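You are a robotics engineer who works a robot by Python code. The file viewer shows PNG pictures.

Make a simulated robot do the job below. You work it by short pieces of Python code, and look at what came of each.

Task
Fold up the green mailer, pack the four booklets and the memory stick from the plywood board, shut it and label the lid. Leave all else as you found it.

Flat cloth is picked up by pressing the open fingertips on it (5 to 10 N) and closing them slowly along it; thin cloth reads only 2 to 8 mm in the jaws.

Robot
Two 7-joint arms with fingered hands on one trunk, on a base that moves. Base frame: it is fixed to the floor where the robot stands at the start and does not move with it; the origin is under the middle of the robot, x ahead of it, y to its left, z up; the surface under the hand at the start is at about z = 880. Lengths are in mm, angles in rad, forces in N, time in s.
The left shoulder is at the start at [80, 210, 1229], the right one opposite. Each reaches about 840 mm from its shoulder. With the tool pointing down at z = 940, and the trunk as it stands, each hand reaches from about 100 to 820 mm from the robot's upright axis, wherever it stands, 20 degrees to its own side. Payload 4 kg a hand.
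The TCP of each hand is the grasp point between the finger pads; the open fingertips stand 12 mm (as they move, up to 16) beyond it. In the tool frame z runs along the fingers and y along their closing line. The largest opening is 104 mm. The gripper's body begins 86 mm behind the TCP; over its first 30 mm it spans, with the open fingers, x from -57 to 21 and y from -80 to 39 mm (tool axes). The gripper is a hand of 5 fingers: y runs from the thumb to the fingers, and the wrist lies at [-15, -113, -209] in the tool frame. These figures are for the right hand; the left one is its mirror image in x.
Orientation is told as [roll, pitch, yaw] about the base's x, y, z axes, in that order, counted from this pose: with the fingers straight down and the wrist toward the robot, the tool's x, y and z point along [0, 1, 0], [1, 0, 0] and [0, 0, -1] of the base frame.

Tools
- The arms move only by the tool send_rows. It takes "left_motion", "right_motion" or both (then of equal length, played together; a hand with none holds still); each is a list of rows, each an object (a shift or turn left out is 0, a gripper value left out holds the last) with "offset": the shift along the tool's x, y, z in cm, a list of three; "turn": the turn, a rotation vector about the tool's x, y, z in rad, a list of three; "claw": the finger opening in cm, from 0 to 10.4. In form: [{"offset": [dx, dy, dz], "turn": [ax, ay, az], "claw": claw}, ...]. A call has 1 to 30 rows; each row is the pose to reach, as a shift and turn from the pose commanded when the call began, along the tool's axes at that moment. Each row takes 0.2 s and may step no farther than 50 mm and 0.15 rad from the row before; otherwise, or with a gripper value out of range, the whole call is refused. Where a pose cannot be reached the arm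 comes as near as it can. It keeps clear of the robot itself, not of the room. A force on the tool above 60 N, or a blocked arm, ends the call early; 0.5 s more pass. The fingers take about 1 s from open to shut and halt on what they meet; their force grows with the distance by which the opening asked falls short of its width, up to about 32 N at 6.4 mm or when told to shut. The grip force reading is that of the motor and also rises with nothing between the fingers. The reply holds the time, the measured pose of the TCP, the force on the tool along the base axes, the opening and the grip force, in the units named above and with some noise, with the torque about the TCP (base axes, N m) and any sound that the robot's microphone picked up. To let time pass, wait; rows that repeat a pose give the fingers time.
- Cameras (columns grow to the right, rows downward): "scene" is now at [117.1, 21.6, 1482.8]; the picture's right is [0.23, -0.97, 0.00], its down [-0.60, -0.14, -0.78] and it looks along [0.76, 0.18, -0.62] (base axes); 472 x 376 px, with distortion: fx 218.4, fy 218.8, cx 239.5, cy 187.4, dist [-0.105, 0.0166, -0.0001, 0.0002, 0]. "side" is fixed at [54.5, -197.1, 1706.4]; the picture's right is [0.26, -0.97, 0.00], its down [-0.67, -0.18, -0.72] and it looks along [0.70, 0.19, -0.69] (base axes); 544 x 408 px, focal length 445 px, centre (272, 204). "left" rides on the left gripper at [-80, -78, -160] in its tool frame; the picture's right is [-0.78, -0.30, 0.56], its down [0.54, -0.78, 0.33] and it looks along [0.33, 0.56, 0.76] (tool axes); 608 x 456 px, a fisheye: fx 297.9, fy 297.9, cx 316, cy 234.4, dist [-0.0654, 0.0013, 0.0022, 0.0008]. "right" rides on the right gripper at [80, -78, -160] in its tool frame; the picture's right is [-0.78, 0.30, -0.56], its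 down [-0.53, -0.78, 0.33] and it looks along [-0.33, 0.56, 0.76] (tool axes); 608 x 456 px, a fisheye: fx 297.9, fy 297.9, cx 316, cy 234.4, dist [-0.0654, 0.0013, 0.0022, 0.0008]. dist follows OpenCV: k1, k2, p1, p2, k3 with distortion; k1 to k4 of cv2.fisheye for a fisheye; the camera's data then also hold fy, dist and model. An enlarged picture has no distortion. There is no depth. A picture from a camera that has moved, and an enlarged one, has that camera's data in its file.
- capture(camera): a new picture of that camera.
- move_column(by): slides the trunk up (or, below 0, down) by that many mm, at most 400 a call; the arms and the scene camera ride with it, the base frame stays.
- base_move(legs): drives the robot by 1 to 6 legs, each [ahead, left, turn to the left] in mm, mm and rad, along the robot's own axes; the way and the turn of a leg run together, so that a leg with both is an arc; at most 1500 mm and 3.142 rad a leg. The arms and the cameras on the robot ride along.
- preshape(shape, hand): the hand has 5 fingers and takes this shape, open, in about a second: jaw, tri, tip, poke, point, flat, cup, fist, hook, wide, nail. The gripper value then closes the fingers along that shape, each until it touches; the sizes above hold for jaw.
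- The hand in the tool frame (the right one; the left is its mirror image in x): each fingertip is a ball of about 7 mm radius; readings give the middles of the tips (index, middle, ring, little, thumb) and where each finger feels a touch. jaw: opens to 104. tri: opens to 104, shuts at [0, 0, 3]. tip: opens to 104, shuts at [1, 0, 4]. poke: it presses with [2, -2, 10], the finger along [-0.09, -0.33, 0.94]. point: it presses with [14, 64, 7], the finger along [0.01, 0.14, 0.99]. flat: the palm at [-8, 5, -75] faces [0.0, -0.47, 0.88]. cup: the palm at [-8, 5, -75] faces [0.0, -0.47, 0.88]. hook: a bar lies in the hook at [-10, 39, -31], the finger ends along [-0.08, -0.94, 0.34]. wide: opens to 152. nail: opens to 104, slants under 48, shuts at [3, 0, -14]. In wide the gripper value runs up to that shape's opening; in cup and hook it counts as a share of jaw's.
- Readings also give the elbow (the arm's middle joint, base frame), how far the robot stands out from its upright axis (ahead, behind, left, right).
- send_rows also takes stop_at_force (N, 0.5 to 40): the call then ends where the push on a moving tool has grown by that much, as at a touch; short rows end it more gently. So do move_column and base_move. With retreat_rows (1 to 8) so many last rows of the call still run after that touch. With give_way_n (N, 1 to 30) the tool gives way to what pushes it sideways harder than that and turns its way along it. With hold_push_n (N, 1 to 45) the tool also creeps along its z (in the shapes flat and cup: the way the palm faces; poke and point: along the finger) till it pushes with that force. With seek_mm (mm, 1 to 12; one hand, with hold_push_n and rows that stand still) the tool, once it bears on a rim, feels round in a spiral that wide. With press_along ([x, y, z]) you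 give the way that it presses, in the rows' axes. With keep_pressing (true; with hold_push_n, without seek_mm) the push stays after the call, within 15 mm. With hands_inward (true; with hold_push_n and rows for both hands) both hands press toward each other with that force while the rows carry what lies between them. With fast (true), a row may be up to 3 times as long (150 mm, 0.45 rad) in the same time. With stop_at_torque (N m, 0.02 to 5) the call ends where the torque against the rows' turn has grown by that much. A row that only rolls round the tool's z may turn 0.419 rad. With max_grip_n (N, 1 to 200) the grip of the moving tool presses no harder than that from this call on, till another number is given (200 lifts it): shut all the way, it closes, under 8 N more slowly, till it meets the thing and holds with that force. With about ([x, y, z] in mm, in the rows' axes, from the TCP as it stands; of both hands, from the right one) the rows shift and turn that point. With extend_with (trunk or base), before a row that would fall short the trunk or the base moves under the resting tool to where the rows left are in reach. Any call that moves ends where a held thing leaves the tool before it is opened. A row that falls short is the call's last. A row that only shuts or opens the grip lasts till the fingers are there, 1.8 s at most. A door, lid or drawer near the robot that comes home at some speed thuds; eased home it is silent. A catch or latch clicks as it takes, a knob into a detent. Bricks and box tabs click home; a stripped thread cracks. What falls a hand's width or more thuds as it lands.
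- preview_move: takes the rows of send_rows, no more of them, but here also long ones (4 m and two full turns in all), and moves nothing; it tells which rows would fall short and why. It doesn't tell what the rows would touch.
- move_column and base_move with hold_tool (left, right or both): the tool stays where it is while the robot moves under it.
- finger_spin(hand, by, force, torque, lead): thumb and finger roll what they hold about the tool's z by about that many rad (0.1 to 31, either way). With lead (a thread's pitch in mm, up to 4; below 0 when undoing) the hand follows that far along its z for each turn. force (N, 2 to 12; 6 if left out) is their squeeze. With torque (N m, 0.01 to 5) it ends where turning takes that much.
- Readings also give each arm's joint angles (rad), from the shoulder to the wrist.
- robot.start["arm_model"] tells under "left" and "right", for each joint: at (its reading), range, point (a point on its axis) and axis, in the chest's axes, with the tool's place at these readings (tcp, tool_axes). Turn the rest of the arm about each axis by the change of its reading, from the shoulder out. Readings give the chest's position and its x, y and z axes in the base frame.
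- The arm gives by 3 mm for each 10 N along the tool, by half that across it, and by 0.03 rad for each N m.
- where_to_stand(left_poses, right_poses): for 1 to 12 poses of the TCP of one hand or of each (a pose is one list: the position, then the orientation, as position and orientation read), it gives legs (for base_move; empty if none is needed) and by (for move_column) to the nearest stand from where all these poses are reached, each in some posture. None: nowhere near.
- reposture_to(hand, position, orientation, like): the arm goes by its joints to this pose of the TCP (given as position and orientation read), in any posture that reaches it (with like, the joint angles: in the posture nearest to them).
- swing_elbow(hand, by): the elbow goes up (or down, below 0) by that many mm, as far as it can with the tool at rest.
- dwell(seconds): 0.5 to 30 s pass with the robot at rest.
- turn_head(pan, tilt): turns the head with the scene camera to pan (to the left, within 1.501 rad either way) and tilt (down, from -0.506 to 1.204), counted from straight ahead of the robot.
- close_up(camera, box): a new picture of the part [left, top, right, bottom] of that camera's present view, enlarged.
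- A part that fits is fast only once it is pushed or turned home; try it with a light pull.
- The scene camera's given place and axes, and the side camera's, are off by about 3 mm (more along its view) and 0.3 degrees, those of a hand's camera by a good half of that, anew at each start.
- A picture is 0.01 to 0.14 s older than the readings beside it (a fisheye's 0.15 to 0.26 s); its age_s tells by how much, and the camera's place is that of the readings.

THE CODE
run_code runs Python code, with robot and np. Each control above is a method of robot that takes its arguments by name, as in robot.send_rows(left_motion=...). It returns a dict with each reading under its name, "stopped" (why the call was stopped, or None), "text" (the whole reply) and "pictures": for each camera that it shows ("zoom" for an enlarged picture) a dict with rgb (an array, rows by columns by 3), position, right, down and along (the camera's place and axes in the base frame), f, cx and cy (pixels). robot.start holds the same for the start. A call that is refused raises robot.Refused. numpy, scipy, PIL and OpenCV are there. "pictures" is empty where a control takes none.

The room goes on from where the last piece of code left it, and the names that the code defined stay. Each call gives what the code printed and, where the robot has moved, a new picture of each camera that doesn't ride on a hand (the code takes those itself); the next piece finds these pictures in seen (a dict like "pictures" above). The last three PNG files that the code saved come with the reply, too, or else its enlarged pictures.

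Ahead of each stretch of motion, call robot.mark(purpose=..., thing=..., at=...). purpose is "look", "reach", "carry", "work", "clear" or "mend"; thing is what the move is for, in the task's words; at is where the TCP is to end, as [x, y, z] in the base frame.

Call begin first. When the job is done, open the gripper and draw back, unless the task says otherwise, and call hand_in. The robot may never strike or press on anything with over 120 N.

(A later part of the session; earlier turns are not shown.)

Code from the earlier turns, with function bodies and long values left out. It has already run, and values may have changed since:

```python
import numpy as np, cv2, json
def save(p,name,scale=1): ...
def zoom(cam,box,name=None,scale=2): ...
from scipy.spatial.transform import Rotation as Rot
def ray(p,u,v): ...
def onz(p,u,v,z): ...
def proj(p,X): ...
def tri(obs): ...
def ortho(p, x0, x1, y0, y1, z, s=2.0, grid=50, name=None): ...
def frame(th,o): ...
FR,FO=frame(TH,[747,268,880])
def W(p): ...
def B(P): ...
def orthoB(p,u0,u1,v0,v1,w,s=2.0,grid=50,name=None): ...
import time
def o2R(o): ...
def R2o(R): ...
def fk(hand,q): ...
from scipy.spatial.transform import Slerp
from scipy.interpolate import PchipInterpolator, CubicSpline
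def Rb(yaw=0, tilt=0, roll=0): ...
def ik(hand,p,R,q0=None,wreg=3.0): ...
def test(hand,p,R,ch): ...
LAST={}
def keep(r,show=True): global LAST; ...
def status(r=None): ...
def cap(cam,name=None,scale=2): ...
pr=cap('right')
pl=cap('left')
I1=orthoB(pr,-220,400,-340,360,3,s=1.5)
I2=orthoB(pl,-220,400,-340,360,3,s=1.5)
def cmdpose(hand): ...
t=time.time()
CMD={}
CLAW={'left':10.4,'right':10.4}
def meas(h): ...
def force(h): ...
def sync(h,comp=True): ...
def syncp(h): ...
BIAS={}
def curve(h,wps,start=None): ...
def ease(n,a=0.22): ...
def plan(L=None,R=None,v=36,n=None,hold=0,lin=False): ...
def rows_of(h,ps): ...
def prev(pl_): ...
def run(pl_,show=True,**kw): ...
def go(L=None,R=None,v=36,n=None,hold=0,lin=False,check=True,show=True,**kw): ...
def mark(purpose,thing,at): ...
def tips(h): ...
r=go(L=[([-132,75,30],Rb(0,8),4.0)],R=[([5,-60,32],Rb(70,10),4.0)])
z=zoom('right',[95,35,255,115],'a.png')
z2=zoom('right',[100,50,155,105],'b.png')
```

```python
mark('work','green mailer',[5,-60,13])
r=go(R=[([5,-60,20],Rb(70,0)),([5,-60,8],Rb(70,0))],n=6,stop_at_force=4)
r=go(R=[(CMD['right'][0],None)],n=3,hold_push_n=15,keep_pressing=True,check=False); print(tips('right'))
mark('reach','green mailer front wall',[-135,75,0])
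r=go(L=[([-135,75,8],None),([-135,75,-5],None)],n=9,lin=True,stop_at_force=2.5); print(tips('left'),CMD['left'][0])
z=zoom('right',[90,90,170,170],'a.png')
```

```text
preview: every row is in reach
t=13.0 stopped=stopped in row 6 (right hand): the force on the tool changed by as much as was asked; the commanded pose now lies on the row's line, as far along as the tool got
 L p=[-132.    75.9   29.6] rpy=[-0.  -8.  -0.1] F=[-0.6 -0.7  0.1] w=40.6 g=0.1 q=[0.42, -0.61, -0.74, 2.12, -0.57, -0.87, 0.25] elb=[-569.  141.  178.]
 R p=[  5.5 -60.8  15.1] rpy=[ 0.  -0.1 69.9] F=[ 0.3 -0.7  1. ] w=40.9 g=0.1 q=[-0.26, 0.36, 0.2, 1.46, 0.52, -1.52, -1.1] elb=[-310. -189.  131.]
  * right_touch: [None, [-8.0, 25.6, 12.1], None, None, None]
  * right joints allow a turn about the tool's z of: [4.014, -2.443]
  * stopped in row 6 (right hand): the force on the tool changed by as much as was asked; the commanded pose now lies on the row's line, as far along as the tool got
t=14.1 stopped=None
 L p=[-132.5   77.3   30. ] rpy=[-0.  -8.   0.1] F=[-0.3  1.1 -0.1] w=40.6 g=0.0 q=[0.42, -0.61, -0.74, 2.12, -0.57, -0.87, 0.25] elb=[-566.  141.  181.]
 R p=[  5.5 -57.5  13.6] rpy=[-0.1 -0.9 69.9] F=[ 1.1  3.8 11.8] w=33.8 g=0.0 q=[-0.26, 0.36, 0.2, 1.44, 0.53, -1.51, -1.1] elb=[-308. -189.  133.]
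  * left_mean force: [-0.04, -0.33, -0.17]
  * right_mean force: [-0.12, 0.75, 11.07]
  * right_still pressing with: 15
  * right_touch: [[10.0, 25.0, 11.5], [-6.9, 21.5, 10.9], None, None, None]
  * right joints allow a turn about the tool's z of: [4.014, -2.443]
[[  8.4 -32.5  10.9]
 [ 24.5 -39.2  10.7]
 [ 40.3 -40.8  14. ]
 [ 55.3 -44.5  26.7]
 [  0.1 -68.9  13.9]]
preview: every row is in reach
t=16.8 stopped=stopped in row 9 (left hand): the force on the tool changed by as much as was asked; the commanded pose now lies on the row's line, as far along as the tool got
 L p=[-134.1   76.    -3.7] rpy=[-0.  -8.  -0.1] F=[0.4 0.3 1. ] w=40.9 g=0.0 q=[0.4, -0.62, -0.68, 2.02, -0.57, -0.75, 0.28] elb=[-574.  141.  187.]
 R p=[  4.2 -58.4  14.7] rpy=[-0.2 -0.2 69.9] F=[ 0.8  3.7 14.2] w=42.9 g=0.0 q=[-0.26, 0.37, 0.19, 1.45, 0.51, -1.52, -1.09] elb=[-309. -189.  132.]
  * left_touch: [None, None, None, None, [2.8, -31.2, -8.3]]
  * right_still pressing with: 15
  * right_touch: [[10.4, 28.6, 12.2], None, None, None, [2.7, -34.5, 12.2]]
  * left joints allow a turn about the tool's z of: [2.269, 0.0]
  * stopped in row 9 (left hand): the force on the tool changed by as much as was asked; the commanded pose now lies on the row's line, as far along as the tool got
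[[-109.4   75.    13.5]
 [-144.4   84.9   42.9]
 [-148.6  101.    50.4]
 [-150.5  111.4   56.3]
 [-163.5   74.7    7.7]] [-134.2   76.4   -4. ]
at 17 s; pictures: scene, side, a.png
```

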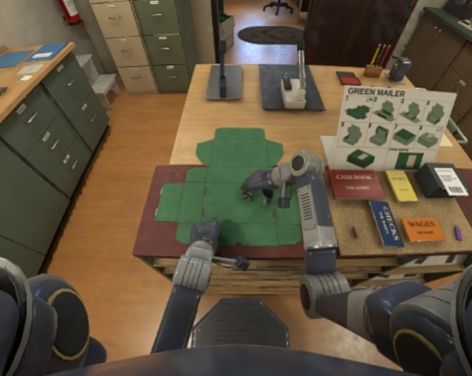

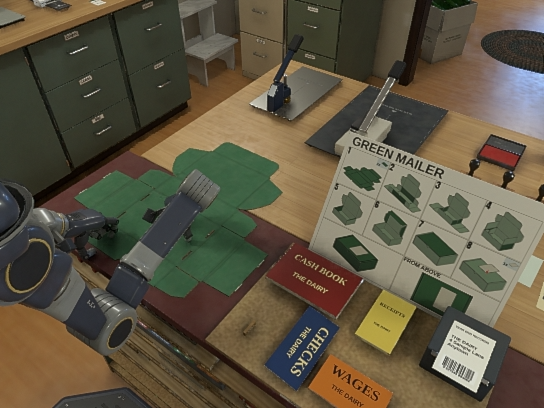

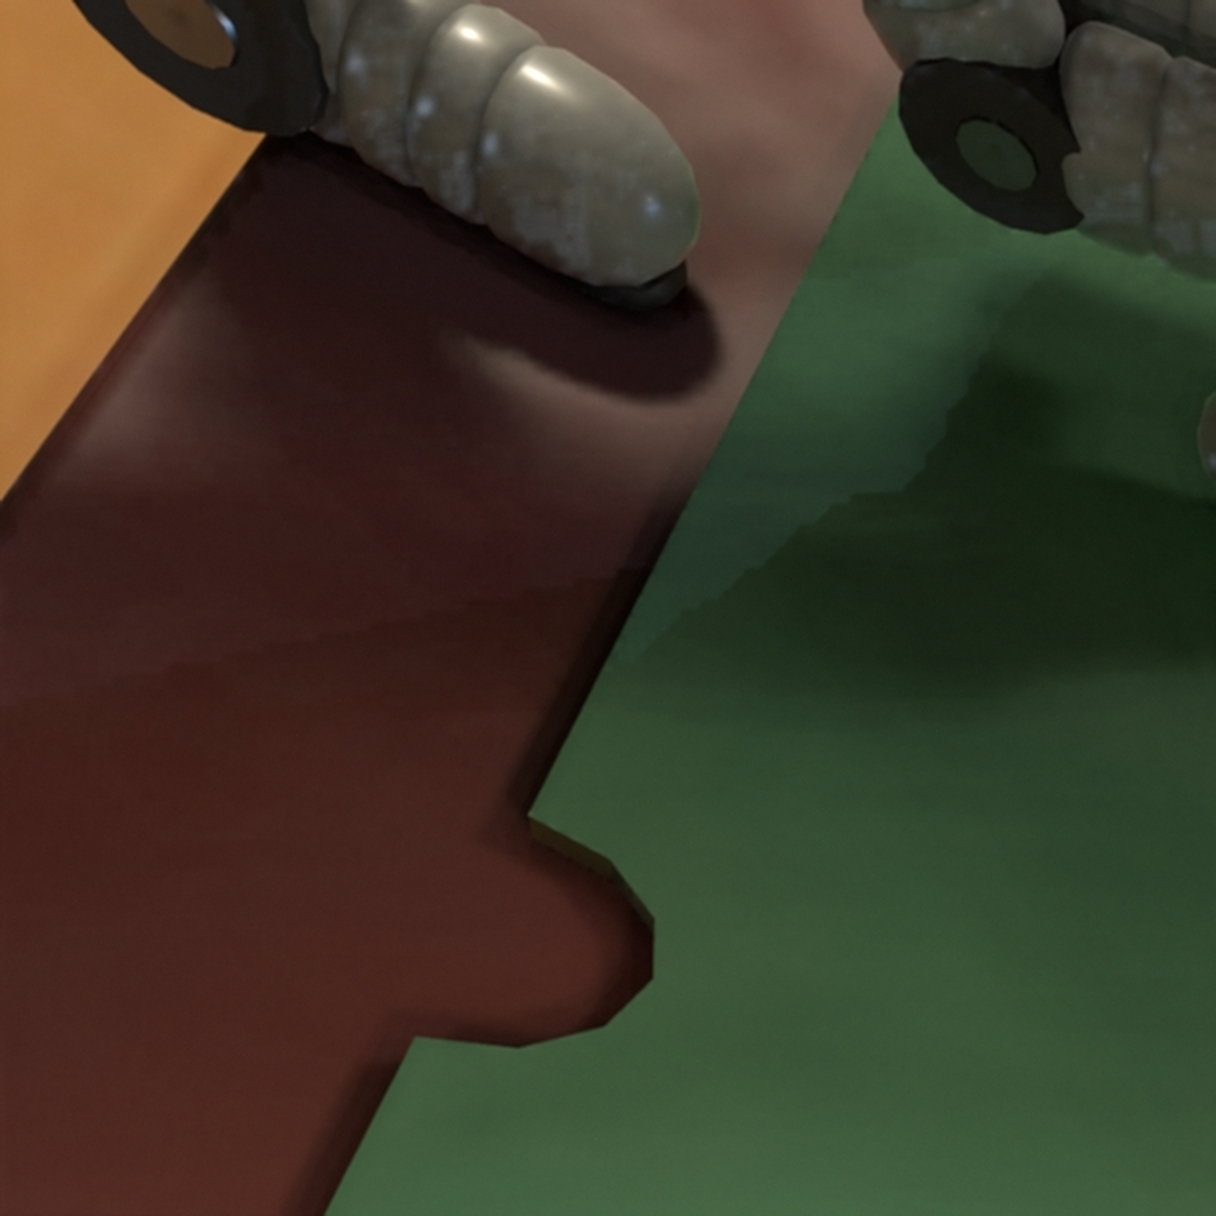

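```python
TH_L=np.array([-1.0,-28.5,-14.7])
def at(pt,R,loc,c=None): return (np.array(pt,float)-R@np.array(loc,float),R,c)
mark('work','green mailer front wall',[-118,76,-3])
r=go(L=[at([-158,75,7.0],Rb(0,5),TH_L),at([-147,75,7.0],Rb(0,5),TH_L)],n=6,lin=True,stop_at_force=7); print(tips('left'))
z=zoom('right',[90,90,170,170],'a.png')
```

```text
preview: every row is in reach
t=18.5 stopped=None
 L p=[-121.    75.8   -3.5] rpy=[-0.1 -4.7 -0.1] F=[-5.   1.6 -0.4] w=41.2 g=0.0 q=[0.45, -0.51, -0.74, 2.0, -0.51, -0.9, 0.26] elb=[-543.  146.  168.]
 R p=[  4.7 -61.2  15.6] rpy=[-0.3 -0.2 69.8] F=[ 1.4  0.6 14.2] w=40.1 g=0.1 q=[-0.26, 0.37, 0.19, 1.45, 0.51, -1.52, -1.1] elb=[-309. -189.  132.]
  * left_touch: [None, None, None, None, [1.3, -23.9, -7.4]]
  * right_still pressing with: 15
  * right_touch: [[9.1, 28.6, 12.7], None, None, None, [3.6, -32.8, 11.9]]
  * left joints allow a turn about the tool's z of: [4.712, 0.0]
[[ -95.3   74.8   12.3]
 [-128.6   84.7   43.6]
 [-132.4  100.8   51.3]
 [-133.9  111.3   57.3]
 [-152.1   73.     8.7]]
at 19 s; pictures: scene, side, a.png
```

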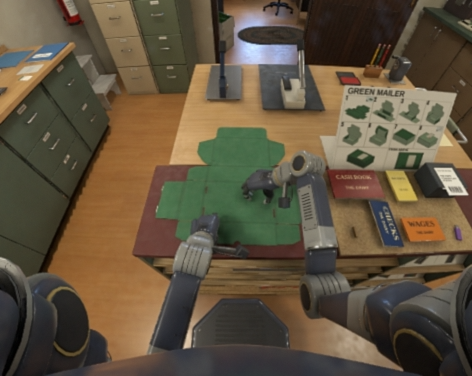

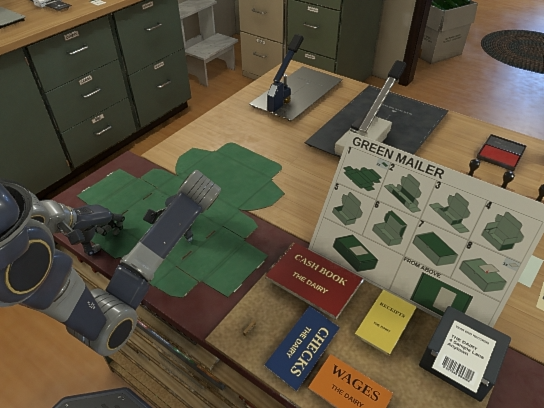

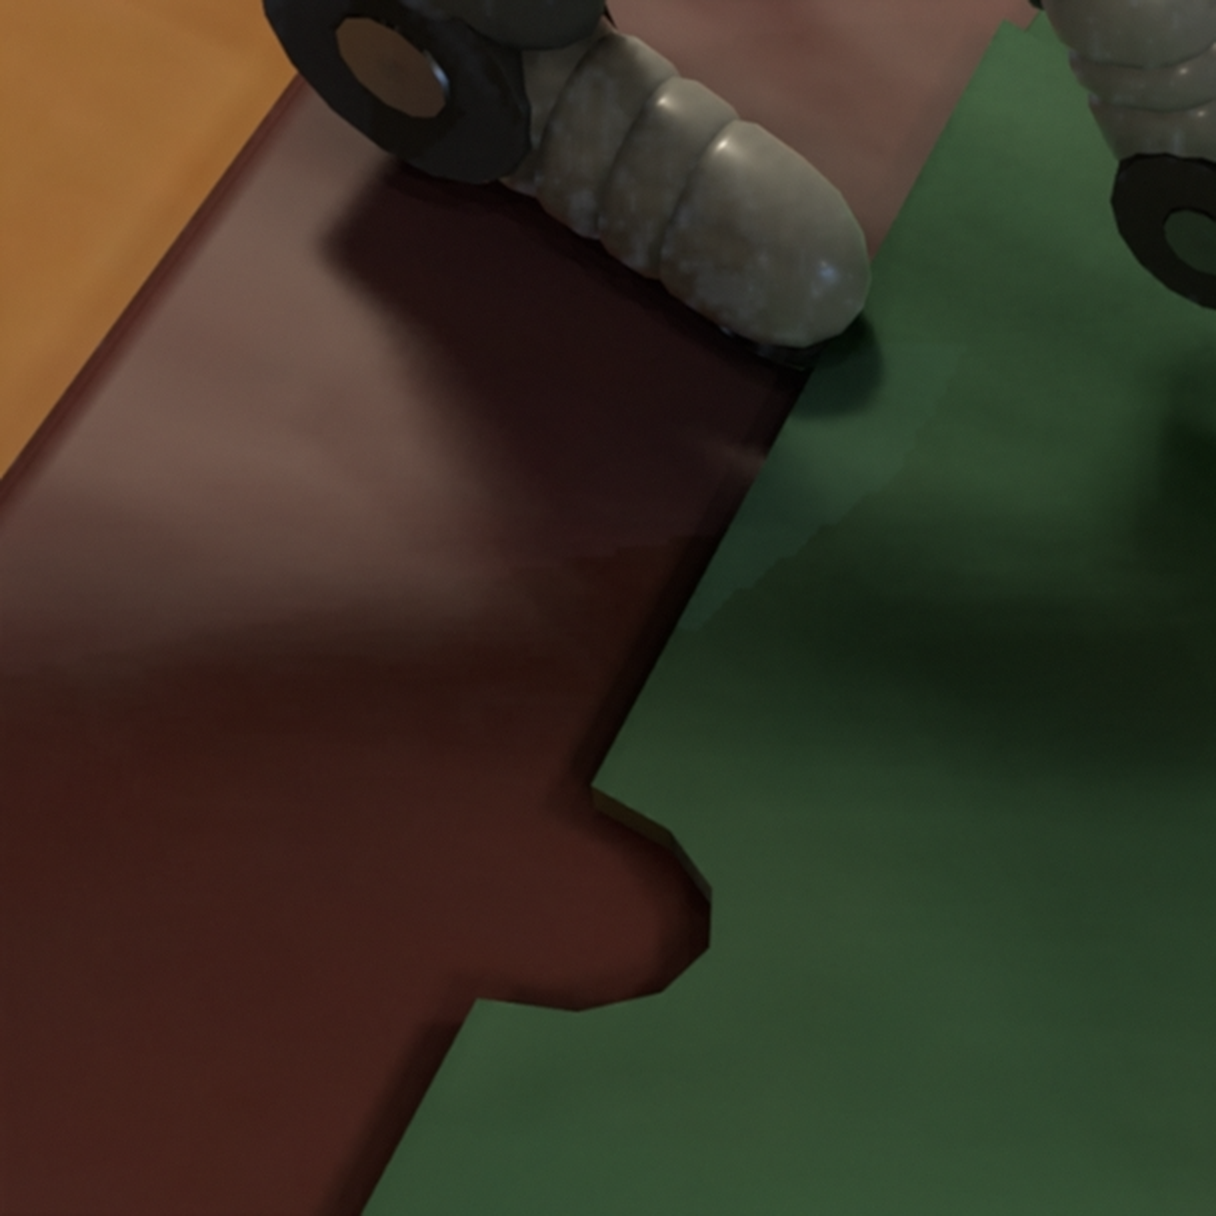

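```python
def sidezoom(): return zoom('side',[60,130,300,310])
zs1=sidezoom()
orthoB(zs1,-220,400,-340,360,3,s=1.5,name='a.png')
z=zoom('left',[280,290,380,390],'b.png')
```

```text
at 19 s; pictures: a.png, b.png
```

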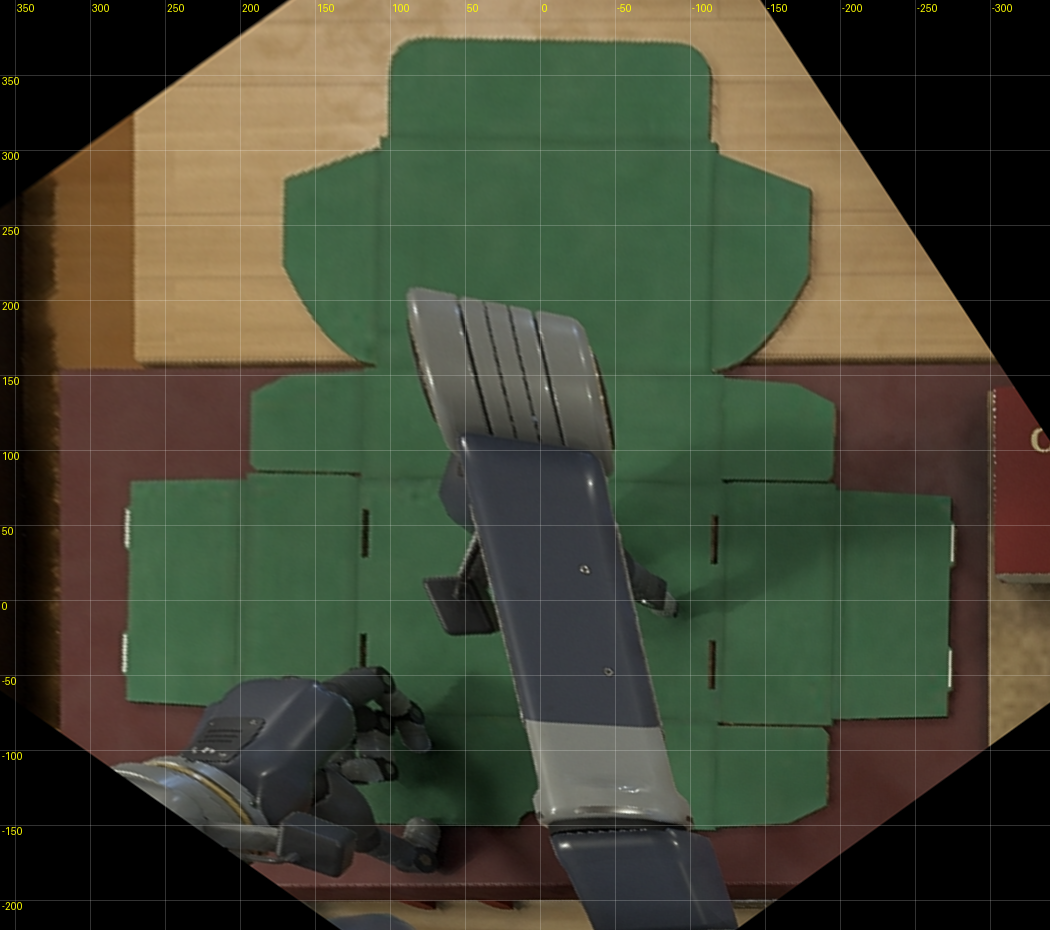

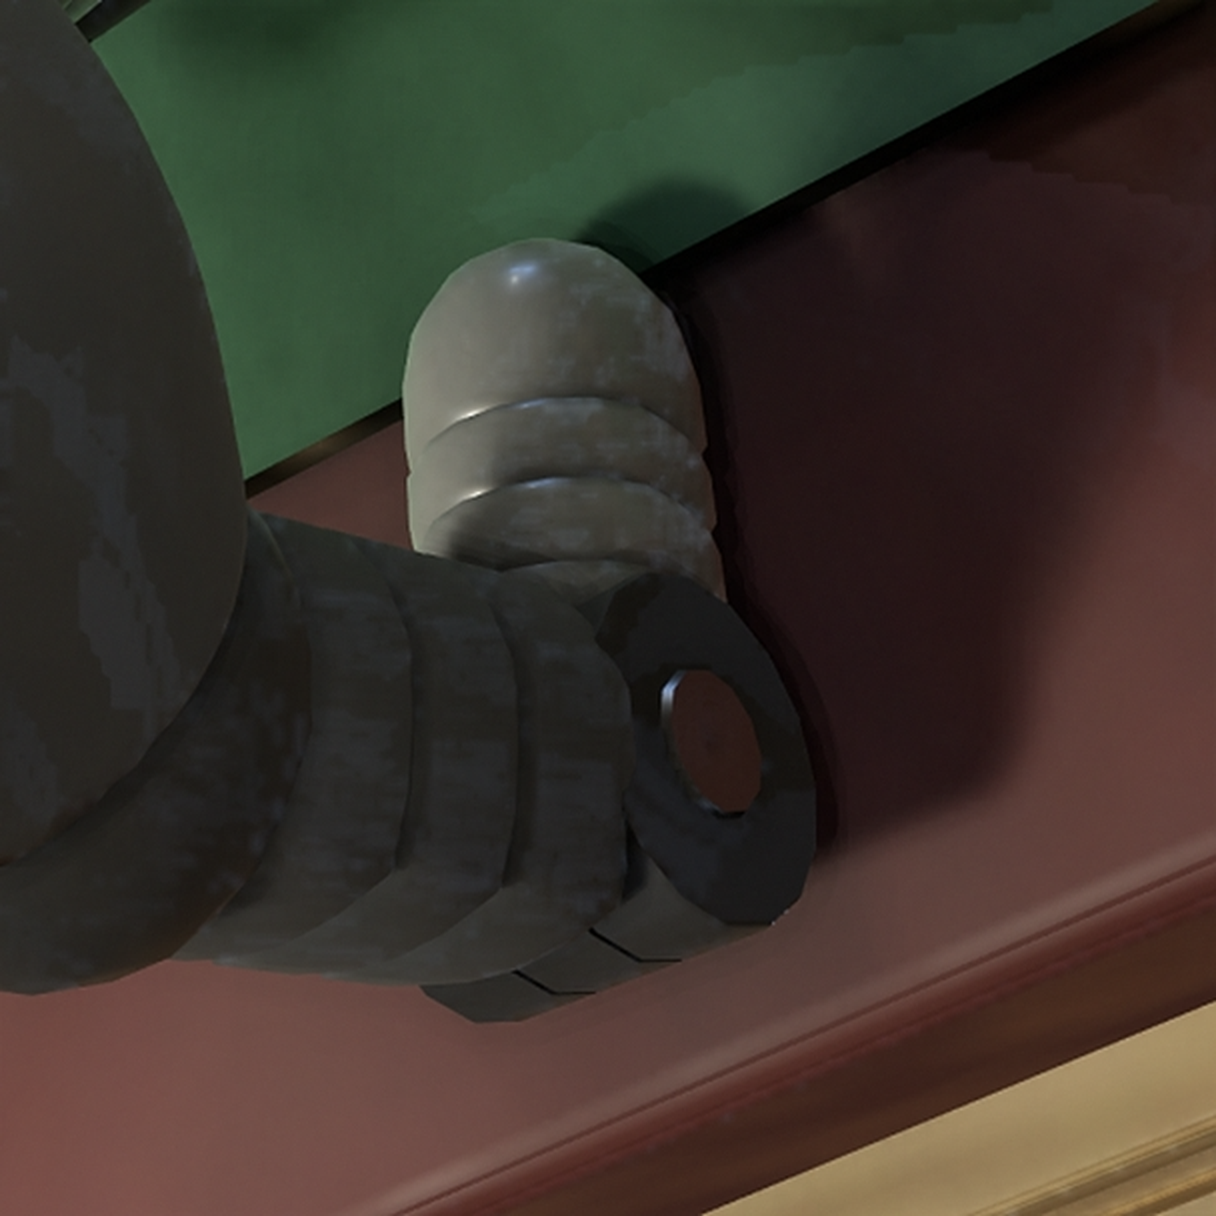

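```python
r=go(L=[at([-147,75,6.5],Rb(0,3),TH_L)],n=3,hold=2,lin=True,hold_push_n=3.5); print(tips('left'),CMD['left'][0])
z=zoom('right',[90,90,170,170],'a.png')
```

```text
preview: every row is in reach
t=20.0 stopped=None
 L p=[-119.9   74.8   -4.6] rpy=[-0.2 -3.  -0.1] F=[-4.9  0.9  3.6] w=41.2 g=0.0 q=[0.47, -0.48, -0.76, 2.0, -0.48, -0.95, 0.25] elb=[-538.  144.  160.]
 R p=[  4.3 -61.2  15.8] rpy=[-0.5 -0.2 70. ] F=[ 2.3 -1.2 16.6] w=38.8 g=0.0 q=[-0.26, 0.37, 0.19, 1.45, 0.51, -1.52, -1.1] elb=[-309. -189.  132.]
  * left_mean force: [-4.66, 3.12, 3.08]
  * left_touch: [[-4.5, 23.7, -7.3], None, None, None, [0.6, -23.5, -6.8]]
  * right_mean force: [1.22, -1.45, 15.98]
  * right_still pressing with: 15
  * right_touch: [[8.8, 28.6, 11.8], None, None, None, [2.5, -31.9, 12.4]]
  * left joints allow a turn about the tool's z of: [4.712, 0.0]
[[ -93.8   73.    11.2]
 [-126.1   83.9   42.7]
 [-129.6  100.    50.5]
 [-130.9  110.4   56.5]
 [-148.8   73.1    9.1]] [-116.6   76.1   -7.6]
at 20 s; pictures: scene, side, a.png
```

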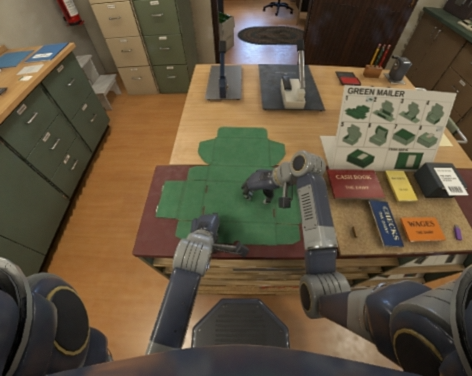

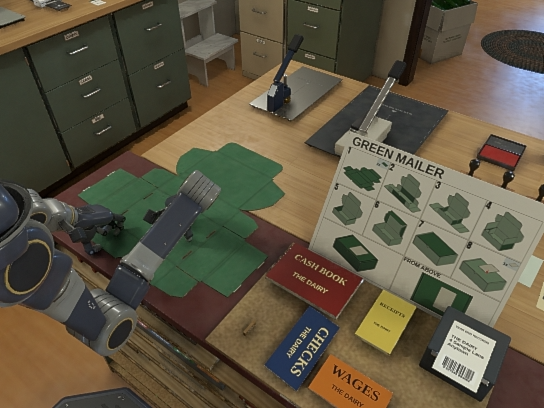

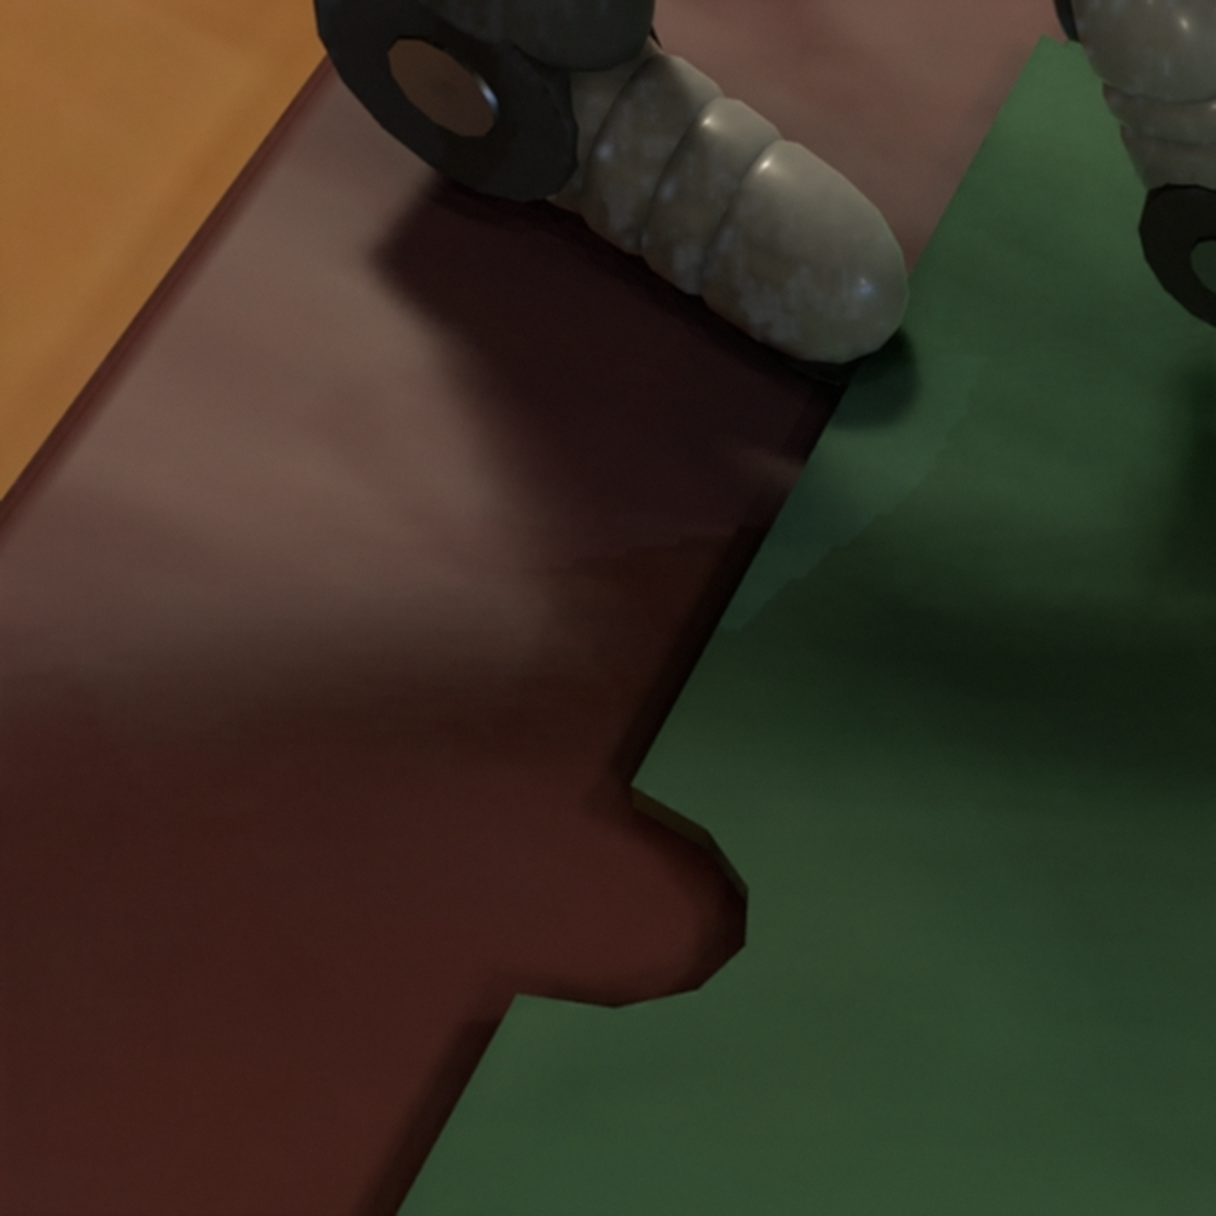

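```python
NL=np.array([0.6,-23.5,-7.0])
def arcF(th,r,hu=-71,hw=1.5,v=75): t=np.radians(th); return [hu-r*np.cos(t),v,hw+r*np.sin(t)]
mark('work','green mailer front wall',[-110,75,27])
r=go(L=[at(arcF(t,69.5),Rb(0,3),NL) for t in (2,8,16,25)],n=7,hold=2,lin=True); print(tips('left'),CMD['left'][0])
z=zoom('right',[70,50,190,170],'a.png')
```

```text
preview: every row is in reach
t=22.3 stopped=None
 L p=[-112.2   72.9   27.2] rpy=[-0.1 -2.9 -0.1] F=[ 0.7 -0.4 -0.6] w=40.3 g=0.1 q=[0.49, -0.42, -0.85, 2.07, -0.48, -1.1, 0.26] elb=[-519.  152.  155.]
 R p=[  6.  -60.8  14.7] rpy=[-0.3  0.  70. ] F=[ 0.5 -0.9 14.3] w=39.4 g=0.1 q=[-0.26, 0.37, 0.19, 1.44, 0.51, -1.52, -1.1] elb=[-308. -187.  134.]
  * left_mean force: [-0.21, 0.24, -0.25]
  * right_mean force: [0.49, -1.84, 16.06]
  * right_still pressing with: 15
  * right_touch: [[10.6, 28.5, 12.7], None, None, None, [4.2, -30.8, 12.4]]
  * left joints allow a turn about the tool's z of: [4.538, -0.349]
[[ -85.8   72.    41.9]
 [-118.3   81.9   74.5]
 [-121.9   98.    82.4]
 [-123.2  108.4   88.4]
 [-140.7   71.7   40.5]] [-110.2   74.4   25.1]
at 22 s; pictures: scene, side, a.png
```

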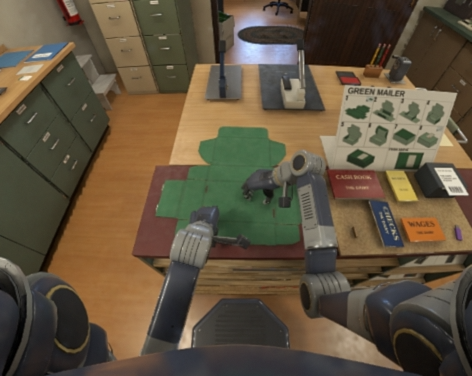

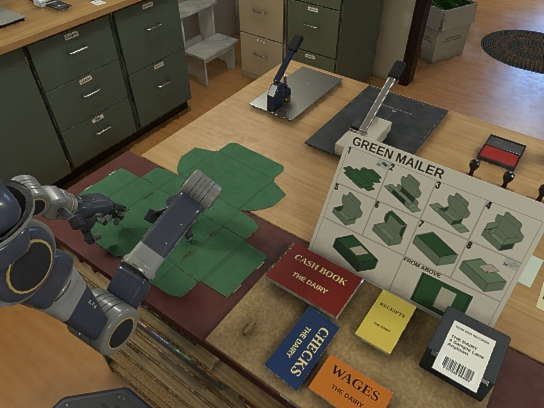

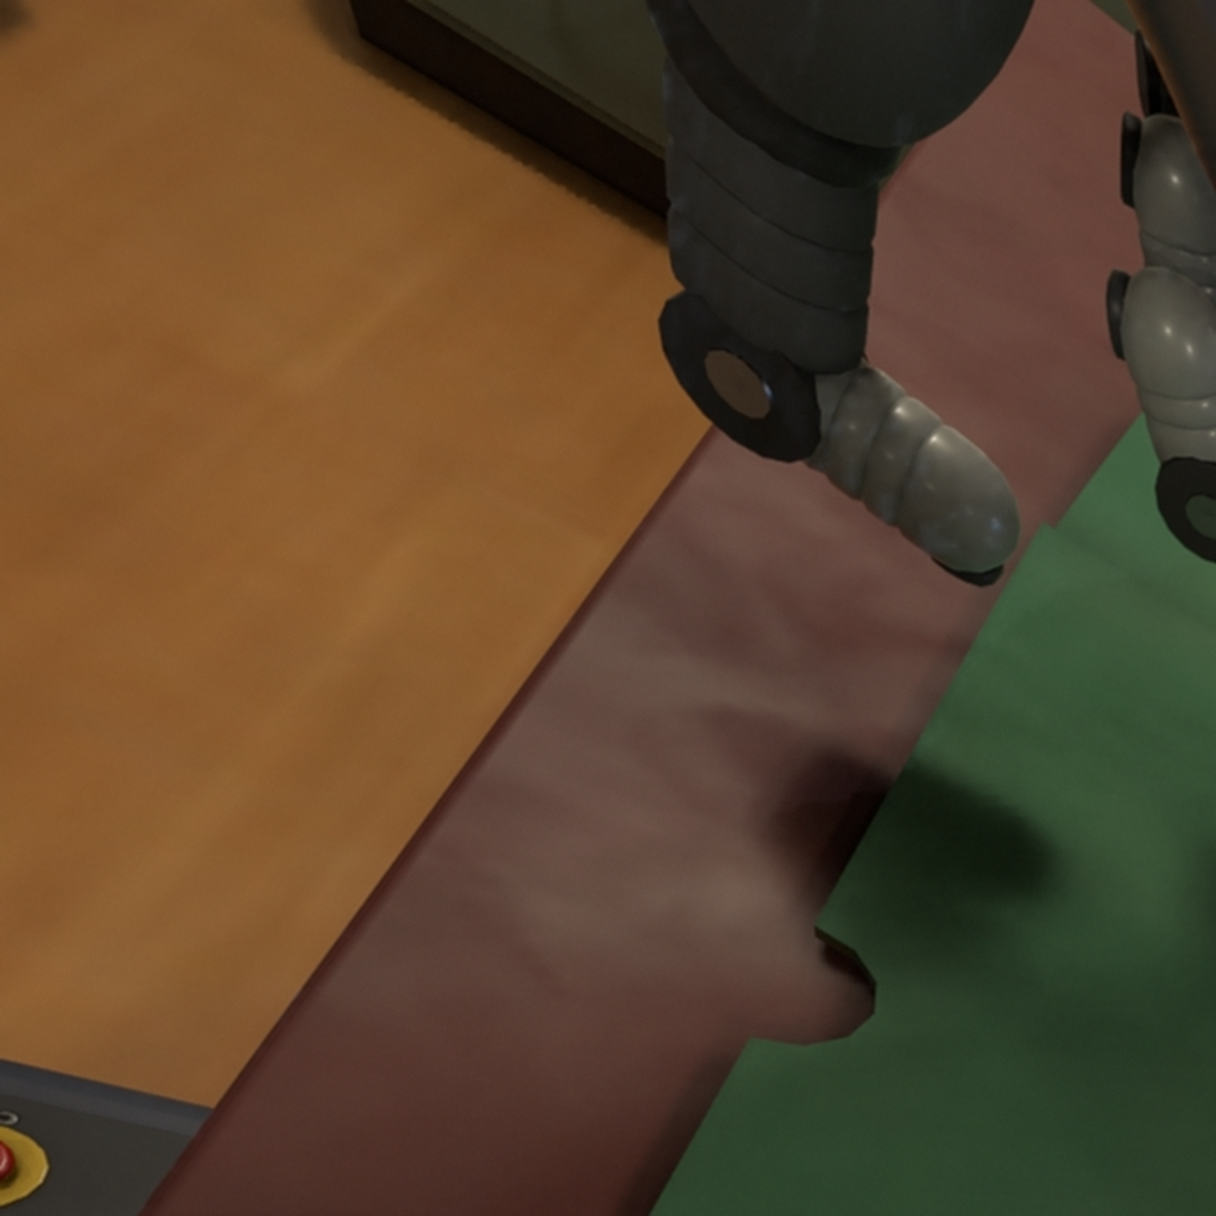

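```python
syncp('right'); print(CMD['right'][0],np.degrees(R2o(CMD['right'][1])))
zR=CMD['right'][0][2]; pR=CMD['right'][0]
Rh=Rb(-30,27)
Lw=[at([-205,95,38],Rb(-20,17),TH_L),at([-234,100,8],Rb(-28,25),TH_L),at([-234,100,-11],Rh,TH_L)]
Rw=[([pR[0]-67,pR[1],zR],Rb(72,0))]
pl_=plan(Lw,Rw,n=14); ok=prev(pl_)
ch=B(LAST['chest position'])
q=np.array(LAST['left_joint angles'])
for p,R,c in pl_['left'][::3]+[pl_['left'][-1]]:
    q,e,ea=ik('left',p-ch,R,q); _,_,P,_=fk('left',q); print(np.round(p),round(e),np.round(q,2).tolist(),np.round(P[3]+ch),np.round(P[5]+ch))
```

```text
[  4.6 -59.9   7.5] [-0.1  0.  70. ]
preview: every row is in reach
[-113.   75.   26.] 0 [0.48, -0.43, -0.81, 2.07, -0.46, -1.06, 0.23] [-525.  150.  154.] [-239.   92.  228.]
[-135.   80.   31.] 0 [0.31, -0.57, -0.58, 2.15, -0.31, -0.87, 0.02] [-567.  157.  178.] [-273.  115.  222.]
[-162.   84.   32.] 0 [0.04, -0.72, -0.29, 2.2, -0.06, -0.62, -0.15] [-607.  199.  207.] [-312.  144.  208.]
[-193.   86.   25.] 0 [-0.31, -0.87, -0.06, 2.16, 0.1, -0.29, -0.18] [-626.  276.  243.] [-351.  172.  180.]
[-206.   85.   -5.] 0 [-0.55, -0.91, 0.03, 2.0, 0.15, 0.01, -0.12] [-608.  330.  251.] [-368.  194.  133.]
[-206.   85.  -11.] 0 [-0.58, -0.9, 0.04, 1.97, 0.16, 0.04, -0.12] [-603.  334.  249.] [-368.  196.  124.]
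at 22 s; pictures: scene, side
```

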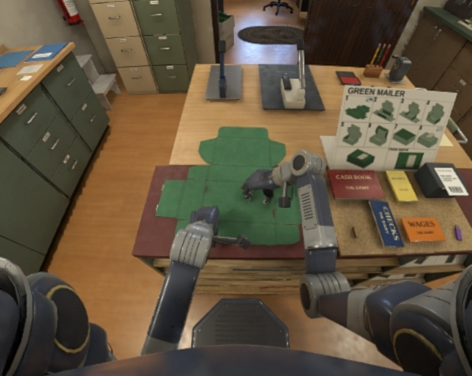

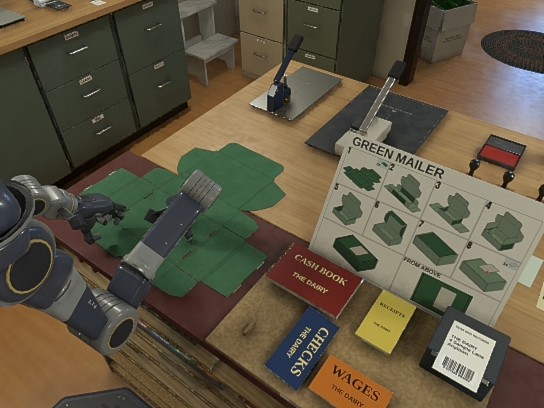

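```python
mark('work','green mailer',[pR[0]-67,pR[1],14])
r=run(pl_); print(tips('left'))
zs1=sidezoom(); orthoB(zs1,-260,360,-340,360,3,s=1.5,name='a.png')
cap('left','b.png');cap('right','c.png')
```

```text
t=26.3 stopped=None
 L p=[-208.2   84.8  -11.5] rpy=[  0.1 -27.2 -30.2] F=[-0.9 -0.5  0.1] w=40.6 g=0.0 q=[-0.57, -0.9, 0.03, 1.97, 0.28, 0.05, -0.25] elb=[-603.  332.  250.]
 R p=[-60.9 -60.1  15.4] rpy=[-0.2 -0.2 71.9] F=[ 3.5 -1.2 13.5] w=42.4 g=0.0 q=[-0.29, 0.17, 0.18, 1.69, 0.55, -1.55, -1.07] elb=[-366. -204.  120.]
  * right_touch: [[9.0, 27.9, 11.9], None, None, None, [5.1, -34.2, 11.9]]
  * left joints allow a turn about the tool's z of: [1.047, -0.698]
  * right joints allow a turn about the tool's z of: [4.363, -2.793]
[[-193.1   74.9   12.7]
 [-225.4  105.    29.2]
 [-222.9  122.2   34.9]
 [-220.9  133.    39.9]
 [-236.1   99.5  -11.1]]
at 26 s; pictures: scene, side, a.png, b.png, c.png
```

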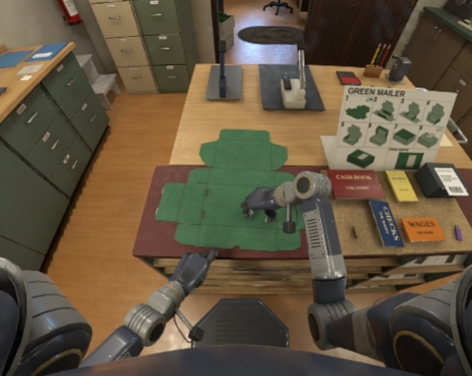

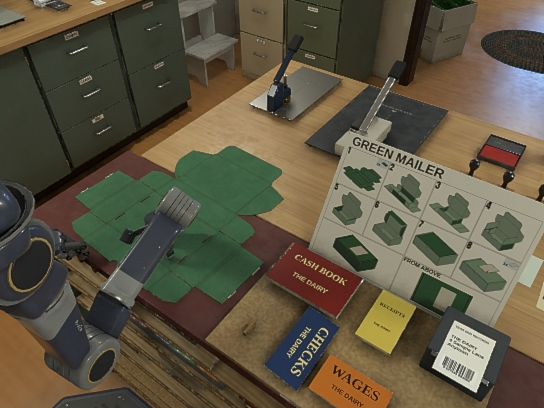

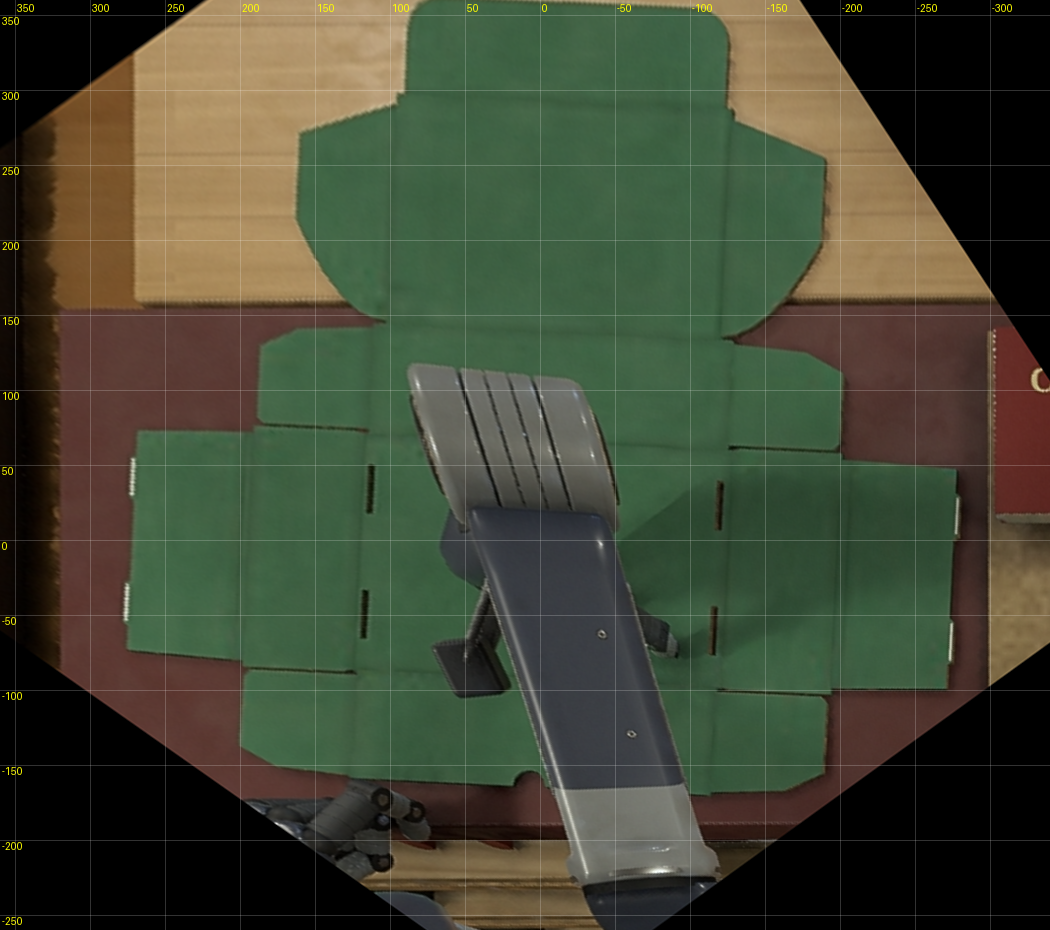

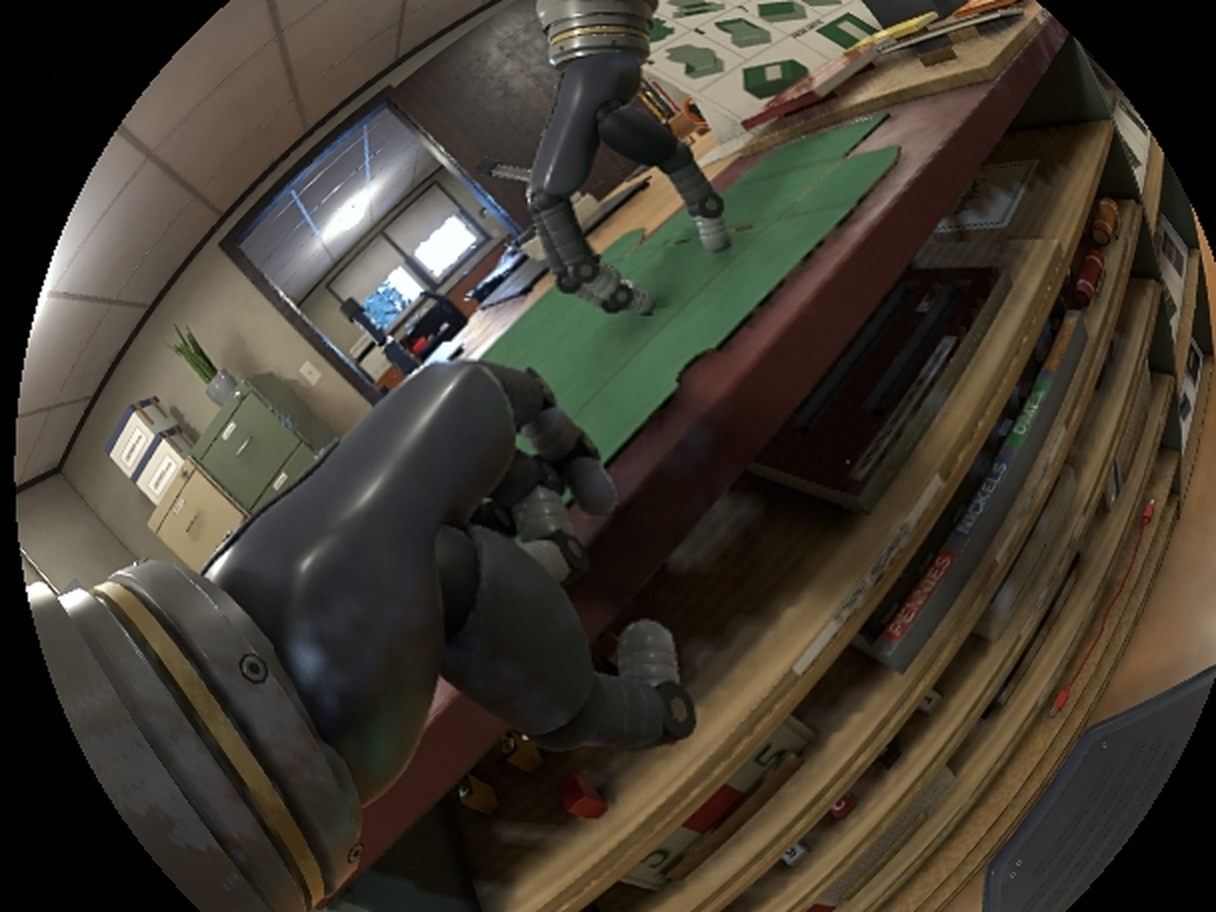

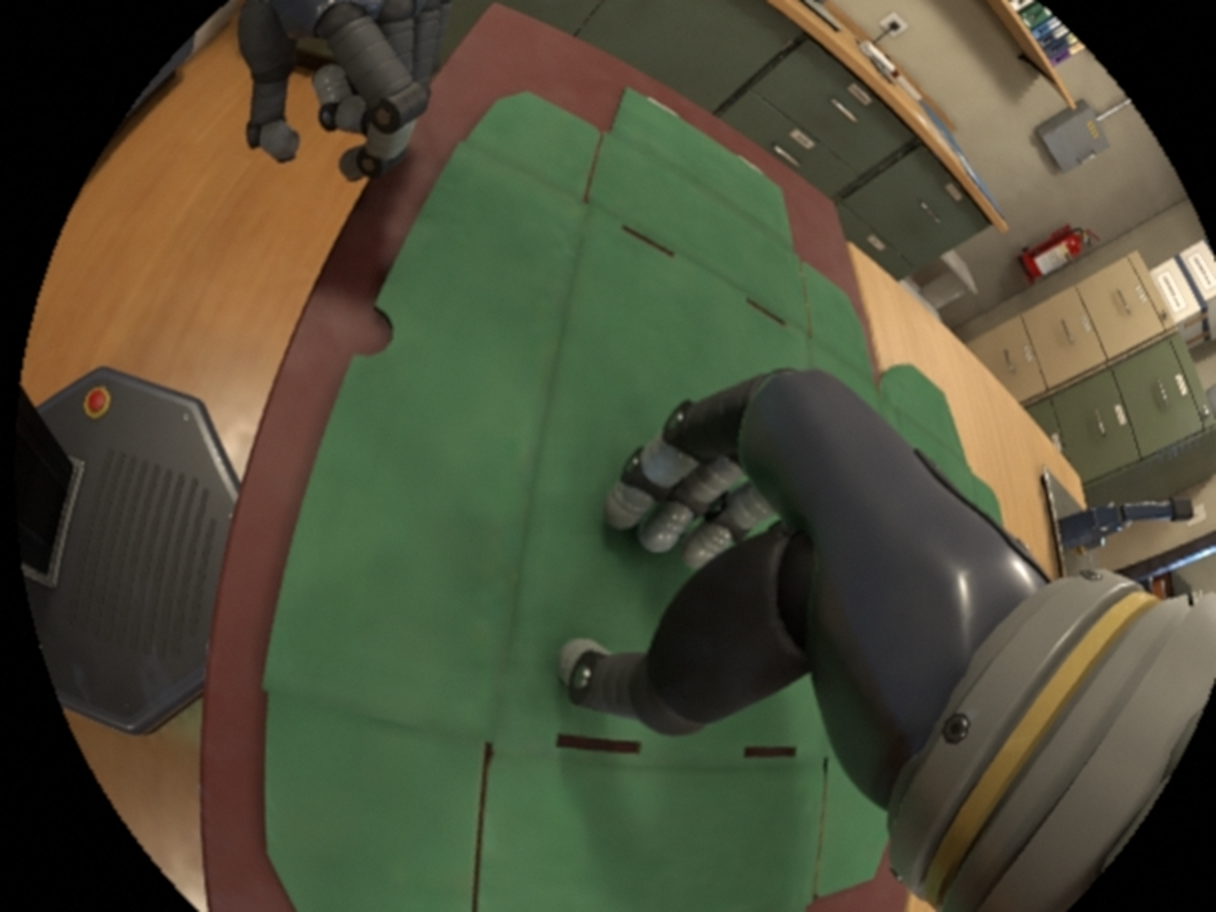

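```python
print(LAST['right_fingertips'],tips('right'))
zoom('left',[270,80,380,170],'a.png')
```

```text
[[5.2, 27.3, 4.0], [-11.2, 27.0, 4.1], [-27.0, 27.6, 0.1], [-42.4, 29.5, -12.6], [0.7, -30.4, 3.5]] [[-57.3 -32.5  11.5]
 [-41.8 -37.9  11.5]
 [-26.7 -42.3  15.5]
 [-11.5 -45.3  28.3]
 [-71.  -88.8  11.8]]
at 26 s; pictures: a.png
```

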